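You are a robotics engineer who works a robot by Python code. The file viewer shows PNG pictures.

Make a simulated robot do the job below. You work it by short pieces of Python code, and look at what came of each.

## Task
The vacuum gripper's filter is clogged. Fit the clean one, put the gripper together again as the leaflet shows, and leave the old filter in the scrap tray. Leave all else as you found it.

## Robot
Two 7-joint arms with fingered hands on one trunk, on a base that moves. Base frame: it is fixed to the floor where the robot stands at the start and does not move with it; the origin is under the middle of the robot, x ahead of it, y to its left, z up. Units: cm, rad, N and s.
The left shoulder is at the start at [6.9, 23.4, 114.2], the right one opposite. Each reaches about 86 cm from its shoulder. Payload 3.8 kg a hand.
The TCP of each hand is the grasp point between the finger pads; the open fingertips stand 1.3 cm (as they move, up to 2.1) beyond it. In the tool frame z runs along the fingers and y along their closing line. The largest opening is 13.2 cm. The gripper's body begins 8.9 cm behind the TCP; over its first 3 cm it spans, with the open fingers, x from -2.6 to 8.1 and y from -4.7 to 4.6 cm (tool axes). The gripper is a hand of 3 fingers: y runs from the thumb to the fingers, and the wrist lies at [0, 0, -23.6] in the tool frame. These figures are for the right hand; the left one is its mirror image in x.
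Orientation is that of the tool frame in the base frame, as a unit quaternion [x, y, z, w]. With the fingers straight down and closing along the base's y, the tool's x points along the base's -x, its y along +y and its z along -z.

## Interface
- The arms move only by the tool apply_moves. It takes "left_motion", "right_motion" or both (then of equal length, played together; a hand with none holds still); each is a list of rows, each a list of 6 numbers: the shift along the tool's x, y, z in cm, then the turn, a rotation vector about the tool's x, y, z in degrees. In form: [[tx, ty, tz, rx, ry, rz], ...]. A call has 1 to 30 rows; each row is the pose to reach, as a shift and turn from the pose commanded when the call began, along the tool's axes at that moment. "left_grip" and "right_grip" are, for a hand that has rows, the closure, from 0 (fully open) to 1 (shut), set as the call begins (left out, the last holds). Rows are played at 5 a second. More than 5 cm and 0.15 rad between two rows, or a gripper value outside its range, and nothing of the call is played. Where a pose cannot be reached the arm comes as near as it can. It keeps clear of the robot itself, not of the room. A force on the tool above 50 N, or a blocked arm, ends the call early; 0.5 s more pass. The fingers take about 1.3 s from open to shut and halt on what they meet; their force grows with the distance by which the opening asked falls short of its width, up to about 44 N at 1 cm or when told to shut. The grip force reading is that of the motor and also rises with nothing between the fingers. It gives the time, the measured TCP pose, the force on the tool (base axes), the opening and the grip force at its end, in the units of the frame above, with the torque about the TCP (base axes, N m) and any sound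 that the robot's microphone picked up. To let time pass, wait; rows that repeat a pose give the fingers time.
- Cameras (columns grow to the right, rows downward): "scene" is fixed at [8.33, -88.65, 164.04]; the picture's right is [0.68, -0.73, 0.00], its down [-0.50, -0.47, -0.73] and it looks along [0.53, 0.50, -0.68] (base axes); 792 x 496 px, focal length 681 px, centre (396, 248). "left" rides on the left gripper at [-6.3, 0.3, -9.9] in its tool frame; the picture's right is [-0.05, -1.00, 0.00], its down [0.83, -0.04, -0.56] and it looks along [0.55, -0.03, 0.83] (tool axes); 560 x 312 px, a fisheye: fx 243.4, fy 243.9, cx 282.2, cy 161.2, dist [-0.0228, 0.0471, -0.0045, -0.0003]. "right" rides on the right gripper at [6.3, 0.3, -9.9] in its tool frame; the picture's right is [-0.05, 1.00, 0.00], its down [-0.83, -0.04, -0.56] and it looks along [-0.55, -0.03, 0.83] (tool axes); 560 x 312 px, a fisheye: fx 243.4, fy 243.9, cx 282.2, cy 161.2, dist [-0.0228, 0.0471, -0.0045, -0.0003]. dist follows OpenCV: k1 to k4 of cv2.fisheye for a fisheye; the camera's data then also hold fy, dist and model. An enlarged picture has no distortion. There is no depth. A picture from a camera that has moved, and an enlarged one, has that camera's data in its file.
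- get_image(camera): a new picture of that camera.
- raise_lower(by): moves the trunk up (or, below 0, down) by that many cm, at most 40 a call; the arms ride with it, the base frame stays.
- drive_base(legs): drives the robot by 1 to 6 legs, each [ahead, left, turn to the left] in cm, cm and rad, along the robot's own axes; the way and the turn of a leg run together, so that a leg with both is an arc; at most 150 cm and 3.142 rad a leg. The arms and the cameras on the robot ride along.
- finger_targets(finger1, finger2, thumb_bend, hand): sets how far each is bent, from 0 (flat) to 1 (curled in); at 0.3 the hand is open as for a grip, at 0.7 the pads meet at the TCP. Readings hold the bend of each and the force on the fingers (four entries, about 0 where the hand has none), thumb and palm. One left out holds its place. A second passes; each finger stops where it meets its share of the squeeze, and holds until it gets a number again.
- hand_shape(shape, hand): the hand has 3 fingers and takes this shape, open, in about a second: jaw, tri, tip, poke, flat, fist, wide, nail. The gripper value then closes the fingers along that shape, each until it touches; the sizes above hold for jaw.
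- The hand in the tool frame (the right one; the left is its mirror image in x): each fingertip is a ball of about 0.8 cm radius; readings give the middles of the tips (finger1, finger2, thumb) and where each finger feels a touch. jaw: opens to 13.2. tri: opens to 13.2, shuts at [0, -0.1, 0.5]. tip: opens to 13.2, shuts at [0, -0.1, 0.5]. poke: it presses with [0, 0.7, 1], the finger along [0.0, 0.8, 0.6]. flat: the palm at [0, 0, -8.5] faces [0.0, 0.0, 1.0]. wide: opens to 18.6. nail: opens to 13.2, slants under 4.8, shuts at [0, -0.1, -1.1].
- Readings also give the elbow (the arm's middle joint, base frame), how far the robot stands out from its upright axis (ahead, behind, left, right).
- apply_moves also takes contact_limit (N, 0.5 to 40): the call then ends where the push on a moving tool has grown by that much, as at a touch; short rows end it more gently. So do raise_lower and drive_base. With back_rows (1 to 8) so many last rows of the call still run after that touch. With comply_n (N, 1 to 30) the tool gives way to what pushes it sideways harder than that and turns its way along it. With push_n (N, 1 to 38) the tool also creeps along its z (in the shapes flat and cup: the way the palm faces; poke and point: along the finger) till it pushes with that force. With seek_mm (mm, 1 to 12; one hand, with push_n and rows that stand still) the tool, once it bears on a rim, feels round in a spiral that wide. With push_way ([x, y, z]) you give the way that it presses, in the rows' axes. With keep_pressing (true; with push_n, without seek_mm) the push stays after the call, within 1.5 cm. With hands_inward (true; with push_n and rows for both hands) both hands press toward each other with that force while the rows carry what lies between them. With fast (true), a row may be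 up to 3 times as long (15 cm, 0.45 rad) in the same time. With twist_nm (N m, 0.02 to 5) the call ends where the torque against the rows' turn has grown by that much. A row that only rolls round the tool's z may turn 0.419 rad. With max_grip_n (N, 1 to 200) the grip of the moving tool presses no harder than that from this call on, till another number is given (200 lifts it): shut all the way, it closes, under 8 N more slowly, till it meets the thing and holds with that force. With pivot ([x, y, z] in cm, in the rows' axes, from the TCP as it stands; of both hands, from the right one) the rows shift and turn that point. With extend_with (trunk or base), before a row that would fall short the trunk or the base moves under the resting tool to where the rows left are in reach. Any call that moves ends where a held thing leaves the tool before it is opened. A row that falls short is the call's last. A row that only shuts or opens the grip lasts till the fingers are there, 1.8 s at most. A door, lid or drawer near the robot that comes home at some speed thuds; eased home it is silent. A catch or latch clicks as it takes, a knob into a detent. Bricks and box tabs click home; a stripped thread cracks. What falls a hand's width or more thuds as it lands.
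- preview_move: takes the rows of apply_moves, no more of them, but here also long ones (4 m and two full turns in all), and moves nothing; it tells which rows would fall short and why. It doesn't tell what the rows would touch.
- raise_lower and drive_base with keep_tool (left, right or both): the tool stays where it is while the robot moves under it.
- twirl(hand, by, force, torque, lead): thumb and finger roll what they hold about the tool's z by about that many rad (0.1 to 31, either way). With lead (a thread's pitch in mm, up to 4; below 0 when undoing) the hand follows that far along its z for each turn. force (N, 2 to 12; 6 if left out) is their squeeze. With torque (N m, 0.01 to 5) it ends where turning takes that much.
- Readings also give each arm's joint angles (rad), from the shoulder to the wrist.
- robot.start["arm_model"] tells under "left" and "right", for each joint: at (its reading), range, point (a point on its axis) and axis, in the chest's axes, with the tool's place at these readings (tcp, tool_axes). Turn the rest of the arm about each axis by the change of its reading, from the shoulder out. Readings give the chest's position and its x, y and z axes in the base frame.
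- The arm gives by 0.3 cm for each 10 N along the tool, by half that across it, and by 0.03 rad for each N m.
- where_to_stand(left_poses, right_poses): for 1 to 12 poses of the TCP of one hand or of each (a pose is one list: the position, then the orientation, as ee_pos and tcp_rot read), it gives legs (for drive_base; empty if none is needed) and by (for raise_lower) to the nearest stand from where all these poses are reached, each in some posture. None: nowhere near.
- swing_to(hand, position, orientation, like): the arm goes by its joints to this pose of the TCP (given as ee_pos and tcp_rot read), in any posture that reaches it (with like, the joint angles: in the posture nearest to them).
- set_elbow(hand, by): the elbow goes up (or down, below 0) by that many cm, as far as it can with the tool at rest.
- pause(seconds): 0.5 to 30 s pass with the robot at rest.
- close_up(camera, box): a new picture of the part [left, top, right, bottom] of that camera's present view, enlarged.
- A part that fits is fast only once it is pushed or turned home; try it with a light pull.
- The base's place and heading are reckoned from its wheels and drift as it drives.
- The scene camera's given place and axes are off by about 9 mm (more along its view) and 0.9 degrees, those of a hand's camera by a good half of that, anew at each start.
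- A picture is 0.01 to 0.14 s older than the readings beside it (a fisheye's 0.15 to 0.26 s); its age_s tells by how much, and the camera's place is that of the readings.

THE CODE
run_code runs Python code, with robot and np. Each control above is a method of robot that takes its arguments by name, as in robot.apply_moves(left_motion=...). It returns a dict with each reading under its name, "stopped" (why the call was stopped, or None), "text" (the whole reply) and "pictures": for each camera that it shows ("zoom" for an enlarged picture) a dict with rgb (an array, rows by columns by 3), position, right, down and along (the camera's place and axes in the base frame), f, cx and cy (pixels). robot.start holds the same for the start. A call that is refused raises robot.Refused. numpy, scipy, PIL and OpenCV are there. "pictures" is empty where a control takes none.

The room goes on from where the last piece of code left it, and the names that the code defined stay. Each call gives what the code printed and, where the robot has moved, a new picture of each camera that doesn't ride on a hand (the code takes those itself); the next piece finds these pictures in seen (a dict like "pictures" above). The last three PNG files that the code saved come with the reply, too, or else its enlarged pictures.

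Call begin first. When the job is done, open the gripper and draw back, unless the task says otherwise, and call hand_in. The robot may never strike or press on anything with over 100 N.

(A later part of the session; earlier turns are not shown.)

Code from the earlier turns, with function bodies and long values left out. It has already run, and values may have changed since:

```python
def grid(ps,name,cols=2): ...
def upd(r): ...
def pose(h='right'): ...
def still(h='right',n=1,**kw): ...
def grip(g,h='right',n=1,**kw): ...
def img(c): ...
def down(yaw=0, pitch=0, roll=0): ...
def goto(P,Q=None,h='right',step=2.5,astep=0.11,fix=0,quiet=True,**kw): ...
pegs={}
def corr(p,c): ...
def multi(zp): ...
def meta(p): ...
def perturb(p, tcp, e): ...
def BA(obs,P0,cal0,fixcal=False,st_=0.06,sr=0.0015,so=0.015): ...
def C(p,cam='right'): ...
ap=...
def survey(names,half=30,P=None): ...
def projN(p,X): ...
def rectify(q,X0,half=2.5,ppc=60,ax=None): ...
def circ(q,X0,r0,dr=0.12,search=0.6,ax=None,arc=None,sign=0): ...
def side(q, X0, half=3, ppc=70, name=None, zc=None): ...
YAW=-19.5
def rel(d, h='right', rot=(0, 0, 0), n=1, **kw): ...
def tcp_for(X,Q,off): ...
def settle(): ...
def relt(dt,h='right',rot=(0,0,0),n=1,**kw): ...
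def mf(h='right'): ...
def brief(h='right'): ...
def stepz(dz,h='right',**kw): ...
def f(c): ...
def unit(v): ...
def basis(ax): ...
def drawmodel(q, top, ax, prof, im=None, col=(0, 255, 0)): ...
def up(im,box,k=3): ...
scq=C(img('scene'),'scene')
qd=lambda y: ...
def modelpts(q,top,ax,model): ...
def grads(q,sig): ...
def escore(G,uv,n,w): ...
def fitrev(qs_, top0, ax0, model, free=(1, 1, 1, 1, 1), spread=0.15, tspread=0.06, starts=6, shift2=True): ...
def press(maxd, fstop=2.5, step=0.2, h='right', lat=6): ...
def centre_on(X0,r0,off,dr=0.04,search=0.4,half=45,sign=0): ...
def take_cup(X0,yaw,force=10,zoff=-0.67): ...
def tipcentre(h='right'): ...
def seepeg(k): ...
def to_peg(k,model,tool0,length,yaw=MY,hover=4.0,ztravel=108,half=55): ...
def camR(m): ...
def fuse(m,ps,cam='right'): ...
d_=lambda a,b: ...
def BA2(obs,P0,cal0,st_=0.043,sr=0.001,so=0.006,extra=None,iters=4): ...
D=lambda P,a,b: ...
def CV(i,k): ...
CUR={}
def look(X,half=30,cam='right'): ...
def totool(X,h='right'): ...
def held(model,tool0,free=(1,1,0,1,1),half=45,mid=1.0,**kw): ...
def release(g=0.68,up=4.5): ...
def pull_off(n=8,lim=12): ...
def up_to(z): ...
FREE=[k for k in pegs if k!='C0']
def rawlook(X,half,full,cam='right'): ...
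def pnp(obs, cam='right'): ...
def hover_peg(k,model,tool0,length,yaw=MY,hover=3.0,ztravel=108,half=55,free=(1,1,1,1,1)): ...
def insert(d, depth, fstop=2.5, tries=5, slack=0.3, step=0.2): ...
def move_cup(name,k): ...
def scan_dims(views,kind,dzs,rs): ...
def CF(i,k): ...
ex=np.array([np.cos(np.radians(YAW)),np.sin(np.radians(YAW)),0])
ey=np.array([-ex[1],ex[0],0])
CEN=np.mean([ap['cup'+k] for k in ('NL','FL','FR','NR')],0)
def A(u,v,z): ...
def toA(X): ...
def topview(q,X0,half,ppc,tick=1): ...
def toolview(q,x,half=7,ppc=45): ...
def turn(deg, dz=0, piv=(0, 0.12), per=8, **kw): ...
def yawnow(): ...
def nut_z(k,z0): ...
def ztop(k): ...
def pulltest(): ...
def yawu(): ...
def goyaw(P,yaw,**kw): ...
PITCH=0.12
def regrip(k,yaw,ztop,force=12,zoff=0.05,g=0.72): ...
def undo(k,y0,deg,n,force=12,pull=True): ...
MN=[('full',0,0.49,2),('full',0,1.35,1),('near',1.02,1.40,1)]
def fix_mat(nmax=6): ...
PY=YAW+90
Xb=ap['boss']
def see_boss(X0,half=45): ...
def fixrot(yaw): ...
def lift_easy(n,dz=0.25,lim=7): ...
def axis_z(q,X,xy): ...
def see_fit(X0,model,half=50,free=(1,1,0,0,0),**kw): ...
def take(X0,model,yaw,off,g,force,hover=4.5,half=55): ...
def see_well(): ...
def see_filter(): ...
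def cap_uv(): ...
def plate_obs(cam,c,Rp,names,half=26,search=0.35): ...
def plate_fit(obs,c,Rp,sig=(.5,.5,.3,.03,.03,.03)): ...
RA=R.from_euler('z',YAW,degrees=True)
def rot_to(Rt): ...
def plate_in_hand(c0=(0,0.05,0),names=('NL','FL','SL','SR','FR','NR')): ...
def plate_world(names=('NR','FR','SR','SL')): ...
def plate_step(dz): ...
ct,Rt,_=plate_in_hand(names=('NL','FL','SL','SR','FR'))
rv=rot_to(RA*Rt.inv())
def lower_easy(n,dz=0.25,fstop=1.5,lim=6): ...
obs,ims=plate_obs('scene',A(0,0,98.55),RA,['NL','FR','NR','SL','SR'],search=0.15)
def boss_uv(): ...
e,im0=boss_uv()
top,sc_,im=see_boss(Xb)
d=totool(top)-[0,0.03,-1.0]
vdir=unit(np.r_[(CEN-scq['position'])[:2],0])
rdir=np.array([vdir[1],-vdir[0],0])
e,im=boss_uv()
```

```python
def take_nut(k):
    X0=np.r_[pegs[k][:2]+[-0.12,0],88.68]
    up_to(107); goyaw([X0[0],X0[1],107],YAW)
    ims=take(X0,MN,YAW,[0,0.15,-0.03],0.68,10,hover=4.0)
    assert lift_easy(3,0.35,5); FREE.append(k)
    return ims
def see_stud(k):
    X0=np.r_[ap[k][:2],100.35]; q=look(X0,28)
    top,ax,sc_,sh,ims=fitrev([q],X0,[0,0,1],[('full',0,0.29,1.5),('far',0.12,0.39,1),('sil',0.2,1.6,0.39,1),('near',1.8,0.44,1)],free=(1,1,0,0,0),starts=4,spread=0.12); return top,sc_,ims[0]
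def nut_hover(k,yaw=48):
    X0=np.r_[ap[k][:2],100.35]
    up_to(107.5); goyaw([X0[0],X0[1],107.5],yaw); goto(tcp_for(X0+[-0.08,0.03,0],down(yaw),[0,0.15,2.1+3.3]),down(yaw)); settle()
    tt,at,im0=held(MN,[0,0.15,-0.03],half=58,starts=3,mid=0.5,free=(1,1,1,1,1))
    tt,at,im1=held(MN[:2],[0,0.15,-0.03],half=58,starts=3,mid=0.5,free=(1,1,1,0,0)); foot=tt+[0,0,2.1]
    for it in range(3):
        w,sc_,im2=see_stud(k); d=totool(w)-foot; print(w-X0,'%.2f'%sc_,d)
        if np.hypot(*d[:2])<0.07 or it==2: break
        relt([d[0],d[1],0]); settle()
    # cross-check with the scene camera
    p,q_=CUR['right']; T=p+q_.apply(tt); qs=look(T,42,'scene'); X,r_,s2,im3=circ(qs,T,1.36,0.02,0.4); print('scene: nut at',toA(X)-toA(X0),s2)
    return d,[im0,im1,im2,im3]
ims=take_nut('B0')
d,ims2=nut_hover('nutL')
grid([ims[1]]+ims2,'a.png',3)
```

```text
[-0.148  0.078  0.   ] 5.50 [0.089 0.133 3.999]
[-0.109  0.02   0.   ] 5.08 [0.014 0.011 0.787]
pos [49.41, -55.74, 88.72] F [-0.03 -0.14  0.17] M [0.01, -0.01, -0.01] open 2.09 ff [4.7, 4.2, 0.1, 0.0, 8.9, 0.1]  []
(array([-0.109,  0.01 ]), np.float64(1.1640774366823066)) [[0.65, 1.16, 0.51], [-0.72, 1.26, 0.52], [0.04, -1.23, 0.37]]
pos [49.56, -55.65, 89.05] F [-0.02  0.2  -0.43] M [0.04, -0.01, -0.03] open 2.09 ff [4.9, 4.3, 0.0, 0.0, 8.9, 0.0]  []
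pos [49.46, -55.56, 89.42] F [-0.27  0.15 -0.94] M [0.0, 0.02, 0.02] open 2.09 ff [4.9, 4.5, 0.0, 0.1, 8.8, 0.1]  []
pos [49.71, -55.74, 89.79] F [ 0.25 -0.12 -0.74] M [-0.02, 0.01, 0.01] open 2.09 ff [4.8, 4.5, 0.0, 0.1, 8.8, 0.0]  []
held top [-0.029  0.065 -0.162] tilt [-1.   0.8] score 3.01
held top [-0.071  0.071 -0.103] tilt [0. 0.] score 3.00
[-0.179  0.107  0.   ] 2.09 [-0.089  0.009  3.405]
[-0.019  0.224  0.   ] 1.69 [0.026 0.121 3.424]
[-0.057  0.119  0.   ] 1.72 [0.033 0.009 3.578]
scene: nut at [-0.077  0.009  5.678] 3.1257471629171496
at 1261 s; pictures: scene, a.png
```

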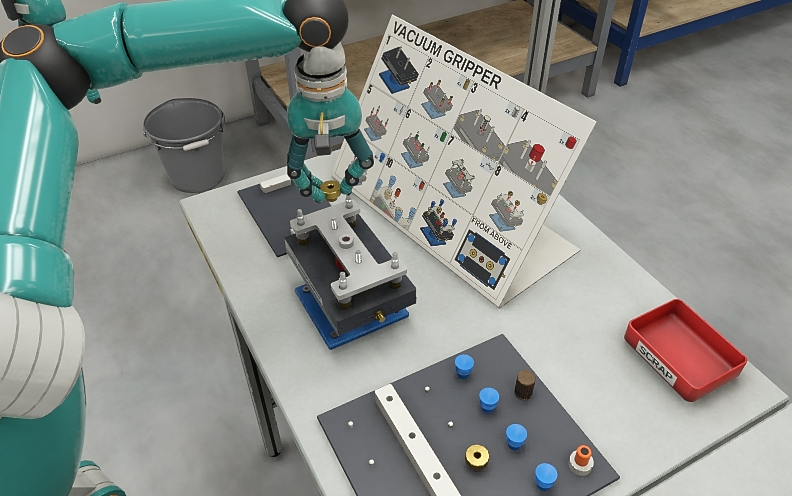

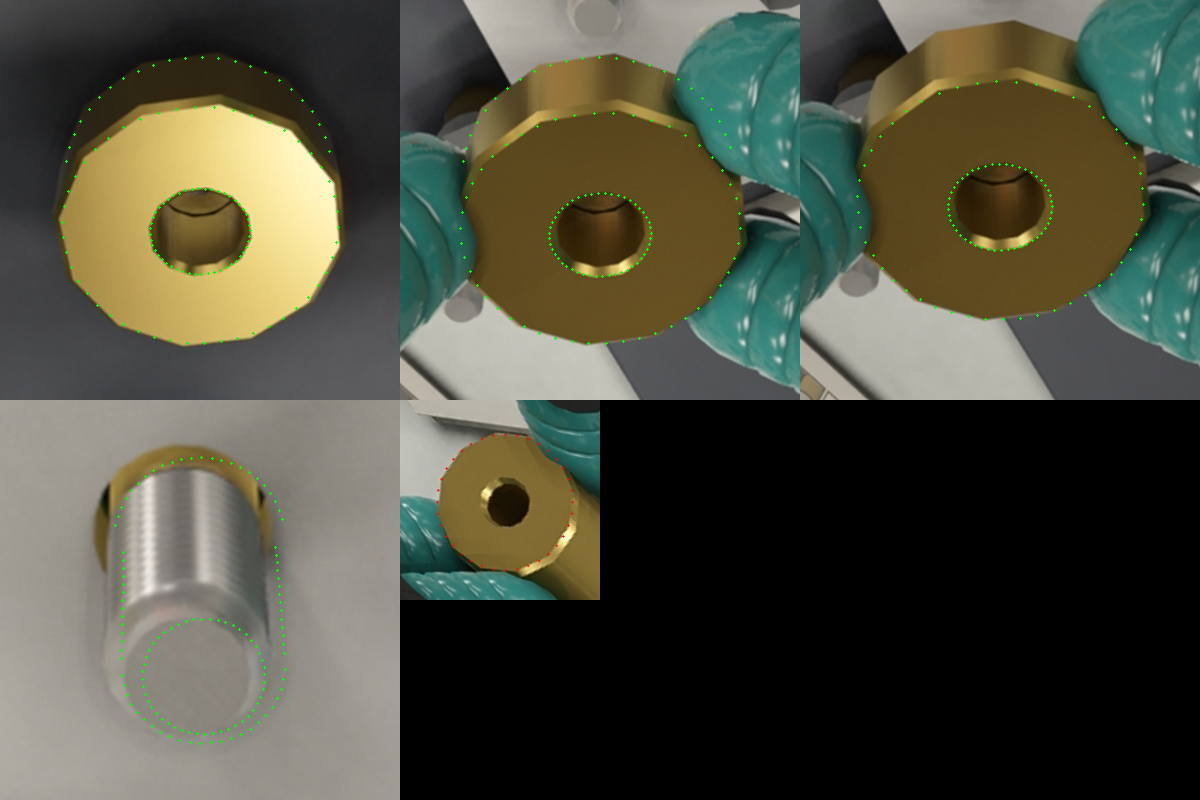

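```python
def see_stud(k):
    X0=np.r_[ap[k][:2],98.55]; q=look(X0,28)
    top,ax,sc_,sh,ims=fitrev([q],X0,[0,0,1],[('near',0,0.45,1)],free=(1,1,0,0,0),starts=4,spread=0.1); return top+[0,0,1.8],sc_,ims[0]
w,sc_,im=see_stud('nutL'); print(totool(w)-np.array([-0.071,0.071,2.0]),sc_)
d=np.array([0.02,-0.07,d[2]])
ok=insert(d,1.19,fstop=2.0,tries=3,slack=0.35,step=0.2); print(ok)
print(nut_z('nutL',101.26)[:3])
grid([im,look(np.r_[ap['nutL'][:2],101],60),look(ap['nutL'],42,'scene')],'a.png',2)
```

```text
[ 0.097 -0.078  3.574] 3.8625712459150954
pos [55.73, -33.58, 102.36] F [-0.42 -0.29 -0.53] M [0.0, 0.0, 0.03] open 2.02 ff [4.8, 4.7, 0.0, 0.0, 8.6, 0.0]  []
pos [55.66, -33.5, 102.1] F [-0.84  0.77  0.63] M [0.02, 0.02, -0.02] open 2.02 ff [5.1, 5.1, 0.1, 0.0, 8.5, 0.0]  []
pos [55.65, -33.48, 102.01] F [-0.27  0.44 -0.07] M [-0.03, 0.03, 0.02] open 2.02 ff [5.1, 5.0, 0.0, 0.0, 8.7, 0.0]  []
pos [55.71, -33.45, 101.81] F [-0.32  0.49 -0.51] M [-0.01, 0.01, 0.0] open 2.02 ff [5.0, 5.1, 0.1, 0.0, 8.6, 0.1]  []
pos [55.69, -33.5, 101.66] F [-0.31  0.36 -1.19] M [0.01, 0.02, 0.01] open 2.02 ff [5.1, 5.0, 0.0, 0.0, 8.9, 0.0]  []
pos [55.75, -33.47, 101.41] F [-0.13  0.2  -1.02] M [0.01, 0.02, 0.03] open 2.02 ff [5.2, 5.0, 0.1, 0.1, 8.7, 0.0]  []
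pos [55.73, -33.32, 101.34] F [-0.97 -0.18 -0.48] M [0.0, -0.01, -0.01] open 2.02 ff [5.3, 5.0, 0.0, 0.0, 8.7, 0.1]  []
pos [55.56, -33.42, 101.02] F [-0.21 -0.22  1.12] M [-0.03, 0.0, 0.03] open 2.02 ff [5.4, 5.2, 0.0, 0.0, 8.9, 0.0]  []
pos [55.55, -33.42, 100.98] F [-0.83  0.36  3.96] M [0.01, 0.01, 0.0] open 2.03 ff [5.6, 5.6, 0.0, 0.0, 9.5, 0.1]  []
went in 1.37 of 1.19
True
(np.float64(101.1881892855462), np.float64(0.009798708304499413), np.float64(3.4206209815976507))
at 1272 s; pictures: scene, a.png
```

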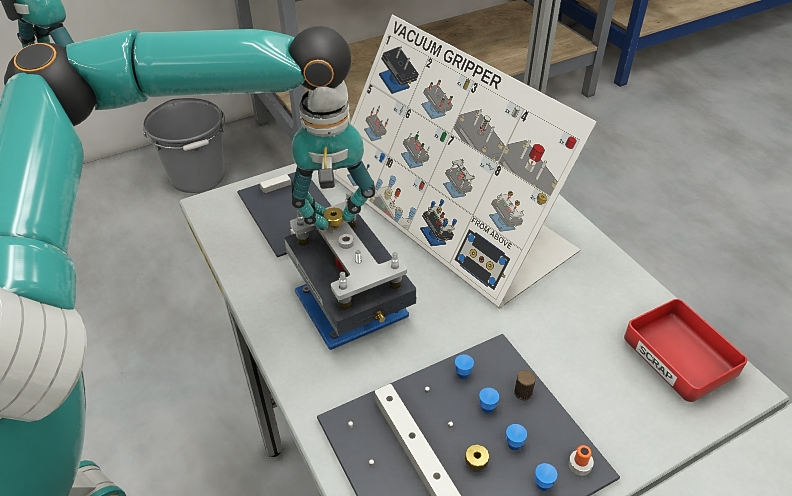

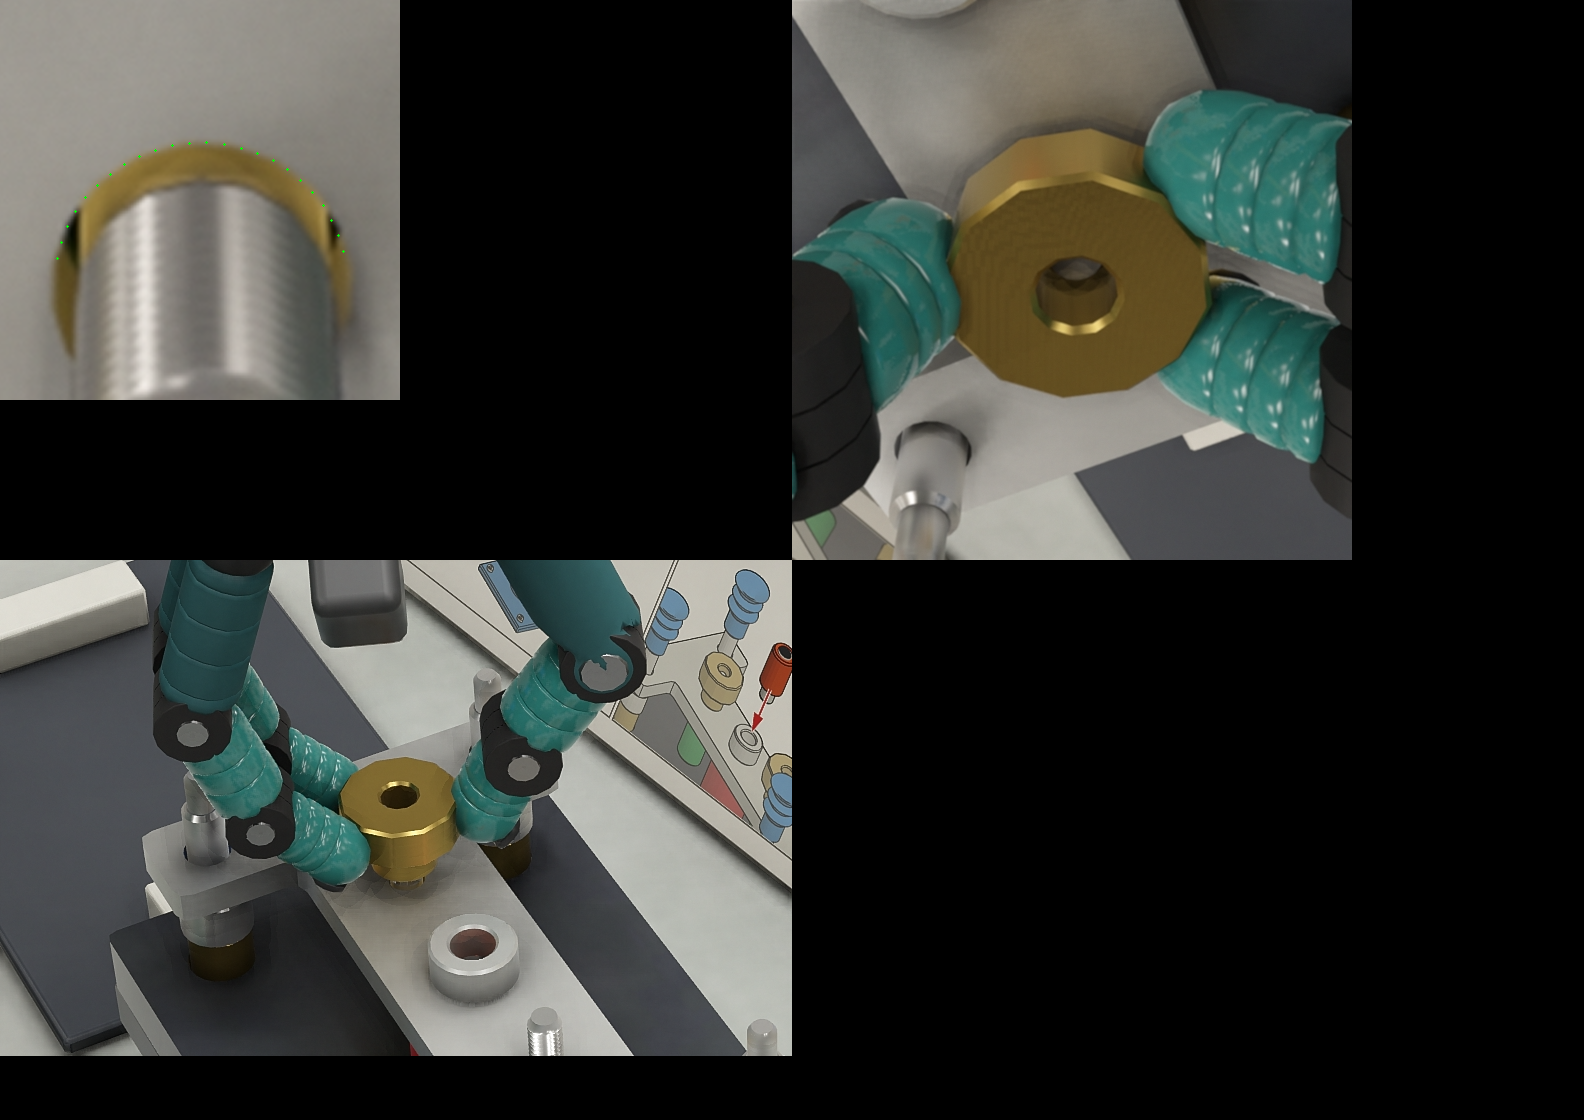

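```python
ZT={'nutL':101.16,'nutR':101.16}
r=turn(-36,dz=-0.012,piv=(-0.05,0.1),per=6,twist_nm=0.25); print('%.1f'%yawu(),end=' '); brief()
def doup(k,y0,deg,n,force=12,push=0.08,tw=0.2):
    for i in range(n):
        c_=regrip(k,y0,ZT[k],force=force,zoff=0.0); piv=np.clip(0.35*c_+0.65*np.array([0.02,0.17]),-0.15,0.3)
        if push: relt([0,0,push])
        r=turn(-deg,dz=-PITCH*deg/360,per=7,piv=piv,twist_nm=tw); got=y0-yawu(); ZT[k]=max(100.66,ZT[k]-PITCH*got/360); print('%.3f'%ZT[k],c_,'%.1f'%got,end=' '); brief()
        if r['stopped'] or abs(got-deg)>5: return True
    return False
def check_nut(k):
    grip(0.72); relt([0,0,-4],n=3); goyaw([pose()[0][0]+1,pose()[0][1],110],48); settle()
    a=nut_z(k,ZT[k]); print('nut top %.3f (seated 100.696) off-axis %.3f score %.2f'%a[:3]); ZT[k]=a[0]-0.035; return a[3]
doup('nutL',104,92,4,push=0.12)
im=check_nut('nutL')
grid([look(A(0,0,100),42,'scene'),im],'a.png')
```

```text
11.7 pos [55.66, -33.39, 100.93] F [-0.54  0.33  4.73] M [0.01, 0.02, 0.03] open 2.06 ff [6.9, 5.5, 0.1, 0.0, 9.5, 0.0]  []
101.129 [0.2   0.194] 91.9 pos [55.8, -33.51, 101.04] F [1.54 0.73 2.08] M [0.02, 0.0, 0.0] open 1.87 ff [6.5, 5.5, 0.0, 0.1, 9.8, 0.0]  []
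101.099 [-0.014  0.058] 92.1 pos [55.74, -33.55, 101.27] F [-0.89 -0.28  3.29] M [0.07, -0.02, 0.03] open 1.94 ff [9.1, 6.6, 0.1, 0.0, 11.6, 0.0]  []
101.068 [0.025 0.079] 92.1 pos [55.49, -33.47, 100.94] F [ 3.72  0.43 -0.45] M [-0.01, -0.02, 0.02] open 1.92 ff [6.4, 7.7, 0.0, 0.0, 10.4, 0.1]  []
101.037 [-0.053  0.07 ] 92.3 pos [55.58, -33.62, 100.98] F [ 2.21 -1.71  2.  ] M [-0.02, -0.01, 0.03] open 1.89 ff [6.5, 6.3, 0.0, 0.0, 13.2, 0.0]  []
nut top 101.054 (seated 100.696) off-axis 0.002 score 3.07
at 1329 s; pictures: scene, a.png
```

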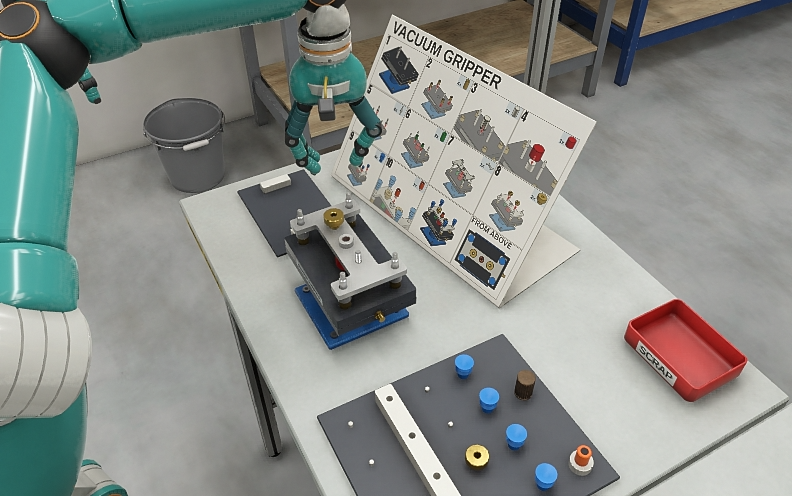

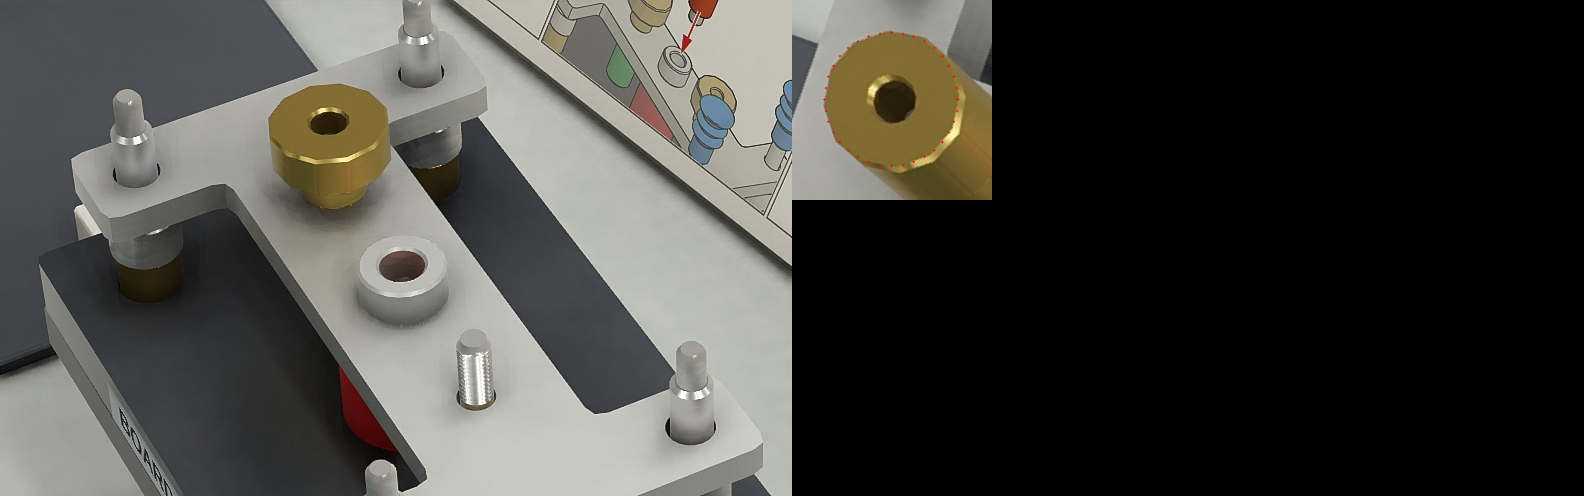

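```python
stopped=doup('nutL',104,92,13,push=0,tw=0.14); print(stopped)
im=check_nut('nutL')
grid([look(A(0,0,100),42,'scene'),im],'a.png')
```

```text
100.989 [0.154 0.172] 91.9 pos [55.56, -33.66, 100.94] F [-0.12 -0.35  0.52] M [0.02, 0.02, 0.05] open 1.94 ff [6.9, 5.7, 0.1, 0.1, 11.2, 0.0]  []
100.958 [0.162 0.182] 92.1 pos [55.76, -33.51, 100.96] F [3.05 0.02 1.32] M [0.08, -0.01, 0.01] open 1.8 ff [6.0, 6.8, 0.0, 0.0, 11.4, 0.1]  []
100.927 [0.107 0.104] 91.9 pos [55.64, -33.46, 100.74] F [ 3.81  2.7  -0.14] M [0.05, 0.01, 0.02] open 2.0 ff [7.0, 6.2, 0.1, 0.1, 9.3, 0.0]  []
100.897 [0.112 0.014] 91.8 pos [55.62, -33.44, 100.85] F [-0.01  1.05  1.24] M [0.0, -0.03, 0.02] open 1.95 ff [6.9, 5.1, 0.1, 0.1, 9.0, 0.0]  []
100.866 [-0.078  0.114] 92.2 pos [55.66, -33.33, 100.88] F [-0.95 -1.52 -0.28] M [0.0, -0.01, -0.01] open 1.85 ff [7.0, 5.9, 0.0, 0.0, 10.7, 0.0]  []
100.835 [0.018 0.074] 92.0 pos [55.83, -33.43, 100.96] F [ 3.52 -1.17  0.48] M [-0.01, 0.0, 0.03] open 1.63 ff [7.5, 6.7, 0.0, 0.0, 12.6, 0.1]  []
100.805 [0.201 0.114] 91.9 pos [55.8, -33.42, 100.63] F [ 1.62  0.34 -0.04] M [-0.03, 0.03, 0.03] open 1.94 ff [4.5, 4.8, 0.0, 0.0, 6.9, 0.0]  []
100.774 [0.144 0.194] 92.2 pos [55.66, -33.43, 100.78] F [ 4.1  -1.01 -0.1 ] M [0.01, -0.02, 0.03] open 1.9 ff [5.4, 6.0, 0.0, 0.0, 11.2, 0.1]  []
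100.743 [0.047 0.149] 92.5 pos [55.68, -33.53, 100.74] F [ 2.64 -1.76  0.15] M [0.02, 0.0, 0.04] open 1.91 ff [6.0, 6.1, 0.0, 0.0, 11.8, 0.1]  []
100.712 [0.036 0.259] 92.2 pos [55.74, -33.56, 100.65] F [1.71 1.39 0.57] M [0.02, 0.02, 0.02] open 1.97 ff [6.7, 6.3, 0.1, 0.1, 10.2, 0.0]  []
100.682 [0.189 0.136] 91.7 pos [55.7, -33.6, 100.52] F [-1.25  1.48  0.49] M [0.03, 0.0, 0.02] open 1.91 ff [8.0, 6.1, 0.0, 0.1, 10.8, 0.1]  []
100.660 [-0.112  0.224] 74.0 pos [55.59, -33.63, 100.7] F [ 0.2 -0.2 -0.1] M [-0.01, 0.01, 0.03] open 1.93 ff [7.9, 4.5, 0.1, 0.0, 10.3, 0.0] stopped in row 12 (right hand): the torque grew by the amount asked; the commanded pose is now the measured one []
True
nut top 100.694 (seated 100.696) off-axis 0.003 score 3.07
at 1481 s; pictures: scene, a.png
```

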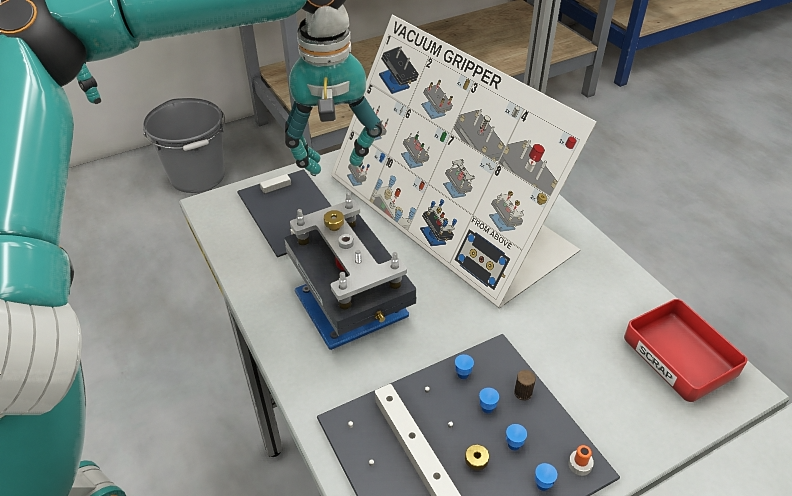

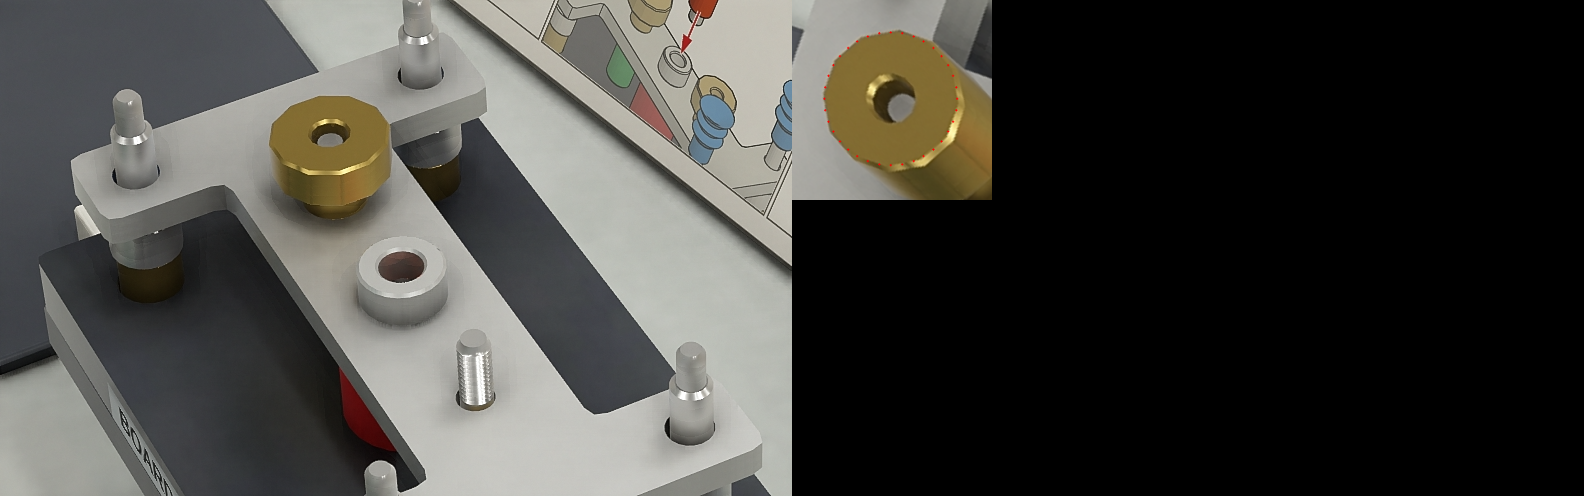

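```python
def nut_hover(k,yaw):
    X0=np.r_[ap[k][:2],100.35]
    up_to(107.5); goyaw([X0[0],X0[1],107.5],yaw); goto(tcp_for(X0+[-0.08,0.03,0],down(yaw),[0,0.15,2.1+3.3]),down(yaw)); settle()
    tt,at,im0=held(MN,[0,0.15,-0.03],half=58,starts=3,mid=0.5,free=(1,1,1,1,1))
    tt,at,im1=held(MN[:2],[0,0.15,-0.03],half=58,starts=3,mid=0.5,free=(1,1,1,0,0)); foot=tt+[0,0,2.1]
    for it in range(3):
        w,sc_,im2=see_stud(k); d=totool(w)-foot; print(w-X0,'%.2f'%sc_,d)
        if np.hypot(*d[:2])<0.07 or it==2: break
        relt([d[0],d[1],0]); settle()
    p,q_=CUR['right']; T=p+q_.apply(tt); qs=look(T,42,'scene'); X,r_,s2,im3=circ(qs,T,1.36,0.02,0.4); e=toA(X)-toA(X0); print('scene: nut at',e,s2)
    return d,[im0,im1,im2,im3],e
ims=take_nut('B2')
d,ims2,e=nut_hover('nutR',70)
assert np.hypot(*e[:2])<0.22 and np.hypot(*d[:2])<0.2
ok=insert(d,1.3,fstop=2.0,tries=3,slack=0.35,step=0.2); print(ok)
print(nut_z('nutR',101.2)[:3])
grid(ims2[1:3]+[look(np.r_[ap['nutR'][:2],101],60),look(ap['nutR'],42,'scene')],'a.png',2)
```

```text
[0.052 0.03  0.   ] 4.63 [-0.026  0.287  4.17 ]
[0.091 0.103 0.   ] 4.66 [-0.02  -0.014  0.686]
pos [45.71, -67.11, 88.65] F [-0.07 -0.23 -0.02] M [-0.02, 0.02, 0.0] open 1.98 ff [4.9, 4.2, 0.1, 0.1, 9.0, 0.0]  []
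(array([0.145, 0.118]), np.float64(1.1712215728711357)) [[0.81, 1.45, 0.55], [-0.8, 1.16, 0.58], [0.15, -1.33, 0.37]]
pos [45.71, -67.03, 89.08] F [-0.1  -0.09 -0.49] M [-0.01, 0.02, 0.01] open 1.98 ff [5.1, 4.2, 0.0, 0.0, 9.1, 0.1]  []
pos [45.62, -67.1, 89.24] F [-0.02 -0.35 -0.69] M [0.01, 0.01, -0.01] open 1.98 ff [5.1, 4.2, 0.0, 0.0, 9.2, 0.0]  []
pos [45.82, -67.14, 89.59] F [ 0.04 -0.27 -0.44] M [0.01, 0.03, 0.01] open 1.98 ff [5.0, 4.1, 0.1, 0.0, 9.1, 0.0]  []
held top [ 0.1    0.081 -0.155] tilt [0.6 1.7] score 3.09
held top [ 0.145  0.08  -0.231] tilt [-0. -0.] score 3.05
[-0.235  0.018  0.   ] 4.00 [-0.206  0.046  3.371]
[-0.137 -0.018  0.   ] 3.93 [-0.111 -0.008  3.425]
[-0.054  0.058  0.   ] 3.85 [0.007 0.07  3.456]
scene: nut at [-0.053 -0.137  5.555] 3.1411492407576342
pos [53.09, -40.44, 102.44] F [ 0.32 -0.28 -0.71] M [-0.04, 0.03, -0.03] open 1.98 ff [4.9, 4.5, 0.0, 0.0, 8.8, 0.0]  []
pos [53.15, -40.39, 102.12] F [ 0.16  0.11 -0.51] M [-0.01, 0.04, 0.0] open 1.98 ff [5.0, 4.5, 0.0, 0.0, 8.9, 0.0]  []
pos [53.06, -40.54, 101.99] F [-0.1   0.36 -0.43] M [0.0, -0.01, -0.02] open 1.98 ff [5.1, 4.5, 0.0, 0.0, 8.8, 0.0]  []
pos [53.06, -40.5, 101.65] F [-0.12  0.21 -0.63] M [-0.02, -0.01, 0.0] open 1.85 ff [5.3, 4.1, 0.1, 0.0, 8.6, 0.0]  []
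pos [53.13, -40.62, 101.45] F [-0.02  0.15 -0.79] M [-0.01, 0.0, 0.01] open 1.85 ff [5.3, 4.1, 0.1, 0.1, 8.7, 0.0]  []
pos [53.2, -40.5, 101.39] F [-0.03  0.22 -0.48] M [-0.01, 0.01, -0.01] open 1.84 ff [5.4, 4.2, 0.0, 0.0, 8.7, 0.1]  []
pos [53.21, -40.47, 101.09] F [ 0.51  0.58 -1.13] M [-0.02, -0.03, 0.05] open 1.84 ff [5.3, 4.6, 0.0, 0.0, 8.7, 0.0]  []
pos [53.17, -40.5, 101.04] F [1.62 1.88 3.25] M [0.04, 0.03, 0.03] open 1.83 ff [5.2, 5.1, 0.1, 0.1, 9.5, 0.1]  []
went in 1.18 of 1.30
True
(np.float64(101.17926775967507), np.float64(0.004319615105179773), np.float64(3.3746023388056323))
at 1515 s; pictures: scene, a.png
```

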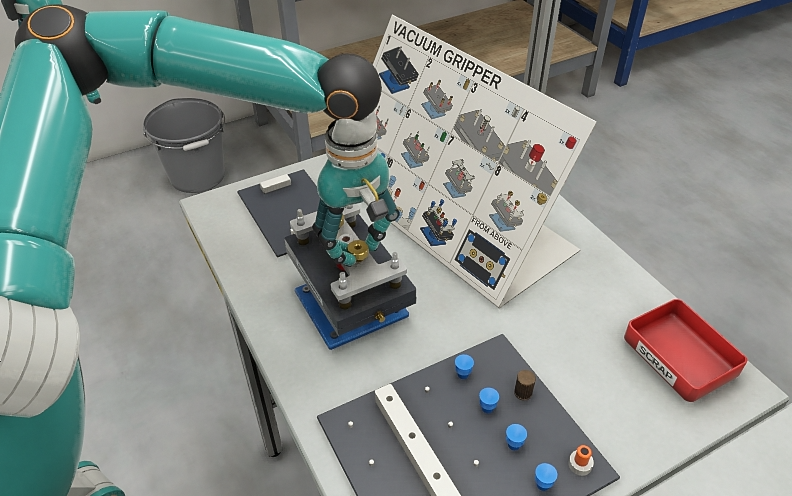

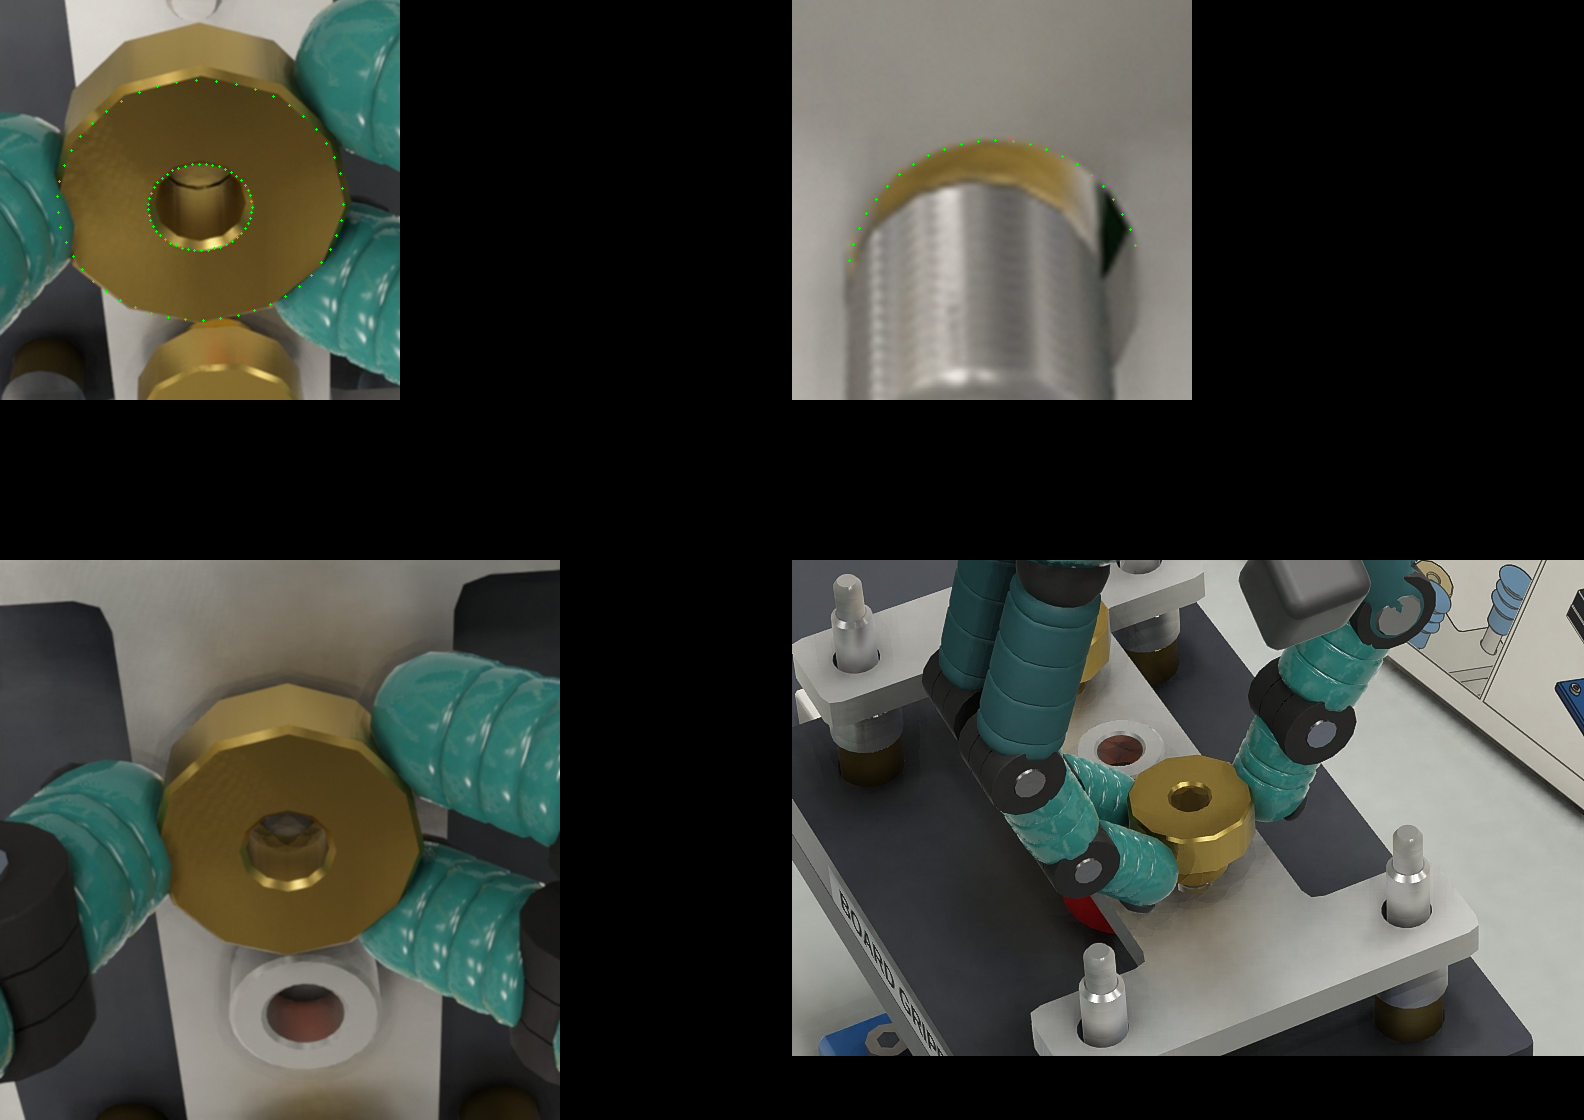

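```python
ZT['nutR']=101.14
r=turn(-32,dz=-0.012,piv=(0.1,0.1),per=6,twist_nm=0.25); print('%.1f'%yawu(),end=' '); brief()
doup('nutR',130,92,4,push=0.1)
im=check_nut('nutR')
assert ZT['nutR']<101.07
stopped=doup('nutR',130,92,13,push=0,tw=0.14); print(stopped)
im=check_nut('nutR')
grid([look(A(0,0,100),42,'scene'),im],'a.png')
```

```text
37.8 pos [53.19, -40.54, 101.03] F [1.63 0.43 3.7 ] M [0.01, 0.01, 0.03] open 1.83 ff [6.1, 4.8, 0.0, 0.0, 9.9, 0.0]  []
101.109 [0.107 0.198] 92.2 pos [53.12, -40.54, 101.14] F [1.   0.25 0.65] M [-0.01, 0.02, 0.03] open 1.8 ff [6.5, 5.4, 0.1, 0.1, 11.4, 0.1]  []
101.079 [-0.035  0.127] 91.8 pos [53.24, -40.73, 101.09] F [ 0.02 -0.07  0.  ] M [0.04, 0.01, 0.04] open 1.99 ff [6.6, 5.5, 0.0, 0.1, 11.2, 0.0]  []
101.048 [0.135 0.11 ] 92.4 pos [53.35, -40.44, 101.0] F [1.83 0.28 2.31] M [-0.02, 0.02, 0.01] open 1.84 ff [7.2, 6.0, 0.0, 0.0, 12.4, 0.1]  []
101.017 [0.092 0.157] 92.4 pos [53.25, -40.53, 100.97] F [ 2.18 -1.71  2.83] M [-0.03, -0.02, 0.02] open 1.79 ff [7.7, 5.3, 0.1, 0.0, 14.0, 0.0]  []
nut top 101.051 (seated 100.696) off-axis 0.007 score 2.95
100.986 [0.052 0.208] 91.6 pos [53.11, -40.63, 100.97] F [0.36 0.36 0.08] M [0.01, 0.01, 0.06] open 2.0 ff [5.9, 5.7, 0.0, 0.0, 10.4, 0.0]  []
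100.955 [0.022 0.225] 91.9 pos [53.24, -40.71, 100.92] F [1.98 1.02 0.16] M [0.01, -0.01, 0.0] open 1.9 ff [4.9, 5.6, 0.0, 0.0, 8.6, 0.0]  []
100.924 [0.133 0.199] 92.1 pos [53.23, -40.65, 100.77] F [ 0.36 -0.45  0.25] M [-0.02, 0.03, 0.01] open 1.72 ff [6.8, 6.7, 0.0, 0.0, 12.2, 0.0]  []
100.894 [0.023 0.211] 92.3 pos [53.16, -40.66, 101.02] F [ 1.26  1.02 -0.12] M [0.02, 0.0, 0.01] open 1.89 ff [6.3, 6.3, 0.1, 0.0, 10.7, 0.1]  []
100.863 [-0.024  0.136] 91.8 pos [53.21, -40.48, 100.82] F [-0.97 -0.27  0.07] M [-0.02, 0.01, -0.03] open 1.77 ff [6.7, 5.5, 0.0, 0.1, 12.2, 0.0]  []
100.832 [0.117 0.081] 92.2 pos [53.12, -40.65, 100.75] F [-0.72  1.57 -0.21] M [0.04, 0.01, 0.02] open 1.92 ff [7.5, 6.5, 0.0, 0.0, 9.5, 0.0]  []
100.802 [-0.01  0.12] 91.9 pos [53.08, -40.54, 100.77] F [-0.26 -0.65  0.32] M [-0.01, 0.01, 0.01] open 2.06 ff [5.0, 4.0, 0.0, 0.1, 7.9, 0.0]  []
100.771 [0.031 0.168] 92.3 pos [53.25, -40.7, 100.81] F [ 2.51  0.86 -0.05] M [-0.02, -0.01, 0.01] open 1.96 ff [5.5, 6.5, 0.0, 0.1, 10.5, 0.0]  []
100.740 [-0.028  0.238] 91.8 pos [53.19, -40.74, 100.62] F [ 1.02 -1.11  0.21] M [0.01, 0.02, 0.01] open 1.78 ff [7.0, 6.2, 0.1, 0.1, 13.0, 0.0]  []
100.710 [ 0.11  -0.007] 91.7 pos [53.16, -40.66, 100.67] F [ 1.7   1.66 -0.04] M [0.03, 0.04, 0.02] open 2.02 ff [6.7, 5.7, 0.1, 0.0, 10.2, 0.0]  []
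100.679 [0.096 0.141] 92.4 pos [53.11, -40.66, 100.68] F [-0.47 -0.99 -0.11] M [0.03, -0.01, 0.03] open 1.93 ff [7.2, 5.4, 0.0, 0.0, 10.5, 0.0]  []
100.660 [0.06  0.192] 73.4 pos [53.12, -40.58, 100.68] F [0.5 0.2 0.4] M [-0.04, -0.02, 0.04] open 1.96 ff [8.1, 5.5, 0.0, 0.0, 11.0, 0.0] stopped in row 12 (right hand): the torque grew by the amount asked; the commanded pose is now the measured one []
True
nut top 100.693 (seated 100.696) off-axis 0.003 score 2.90
at 1719 s; pictures: scene, a.png
```

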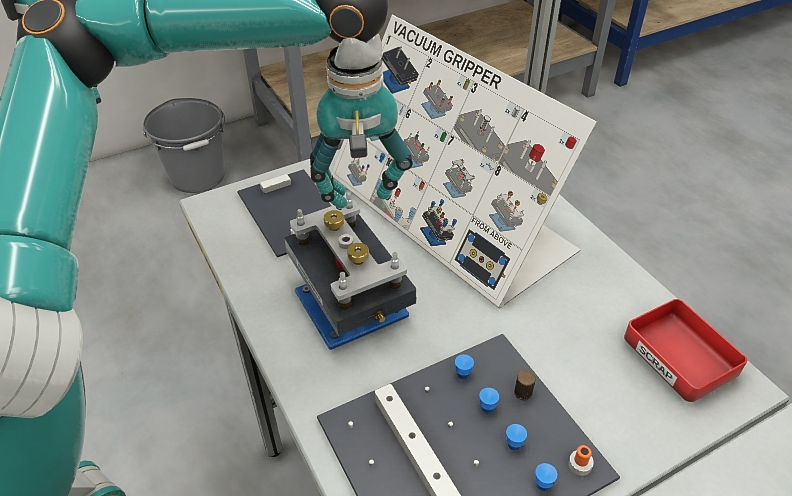

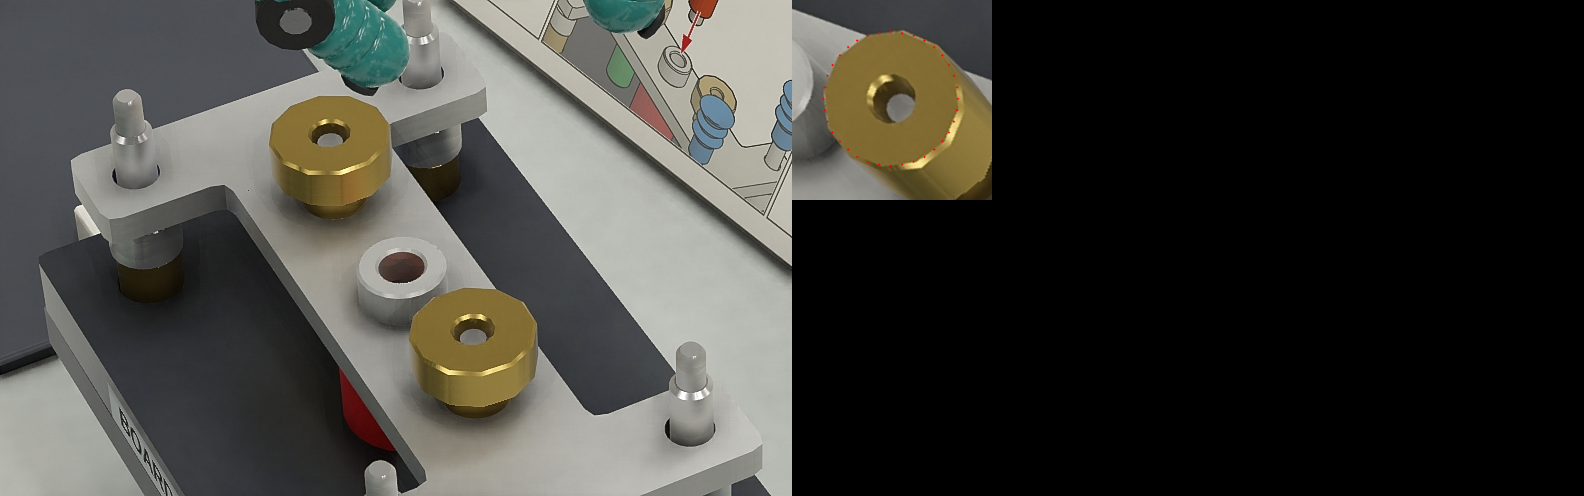

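```python
def mz(n=4):
    v=[]
    for i in range(n): v.append(settle()['right_moment'][2])
    return np.mean(v)
ims=[]
for k,y0 in (('nutR',100),('nutL',80)):
    c_=regrip(k,y0,100.66,force=18,zoff=0.0); piv=np.clip(0.5*c_+0.5*np.array([0.02,0.17]),-0.15,0.3)
    q0=look(ap[k],42,'scene'); h0=look(ap[k],50)
    for i in range(12):
        r=turn(-3,per=1.5,piv=piv,twist_nm=0.3); m=mz(3); print(k,'%.1f'%(y0-yawu()),'Mz %.3f'%m,mf(),r['stopped'] or '',[l for l in r['text'].split('\n') if 'heard' in l])
        if m>0.19 or r['stopped']: break
    h1=look(ap[k],50); ims+=[h0,h1]
    r=turn(4,per=2,piv=piv); check_nut(k)
grid(ims,'a.png',2)
```

```text
nutR 3.0 Mz 0.127 [-2.33  1.79  0.07]  []
nutR 5.9 Mz 0.160 [-2.16  1.69 -0.17]  []
nutR 8.9 Mz 0.173 [-3.84  0.46 -0.11]  []
nutR 11.9 Mz 0.177 [-2.37  1.57  0.44]  []
nutR 14.9 Mz 0.180 [-2.85  1.84  0.1 ]  []
nutR 18.0 Mz 0.210 [-3.6   0.36  0.14]  []
nut top 100.691 (seated 100.696) off-axis 0.015 score 2.97
OFF by 0.5351244205723765 []
nutL 3.2 Mz 0.090 [-0.1  -0.74  0.07]  []
nutL 6.1 Mz 0.137 [ 0.23 -0.12 -0.41]  []
nutL 8.8 Mz 0.190 [2.38 1.65 0.19]  []
nutL 11.9 Mz 0.163 [ 1.62 -1.4   0.06]  []
nutL 14.9 Mz 0.187 [ 3.45 -0.65  0.29]  []
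nutL 17.7 Mz 0.180 [ 0.24 -0.1   0.08]  []
nutL 20.9 Mz 0.203 [-0.2  -0.41 -0.03]  []
nut top 100.690 (seated 100.696) off-axis 0.006 score 3.05
at 1774 s; pictures: scene, a.png
```

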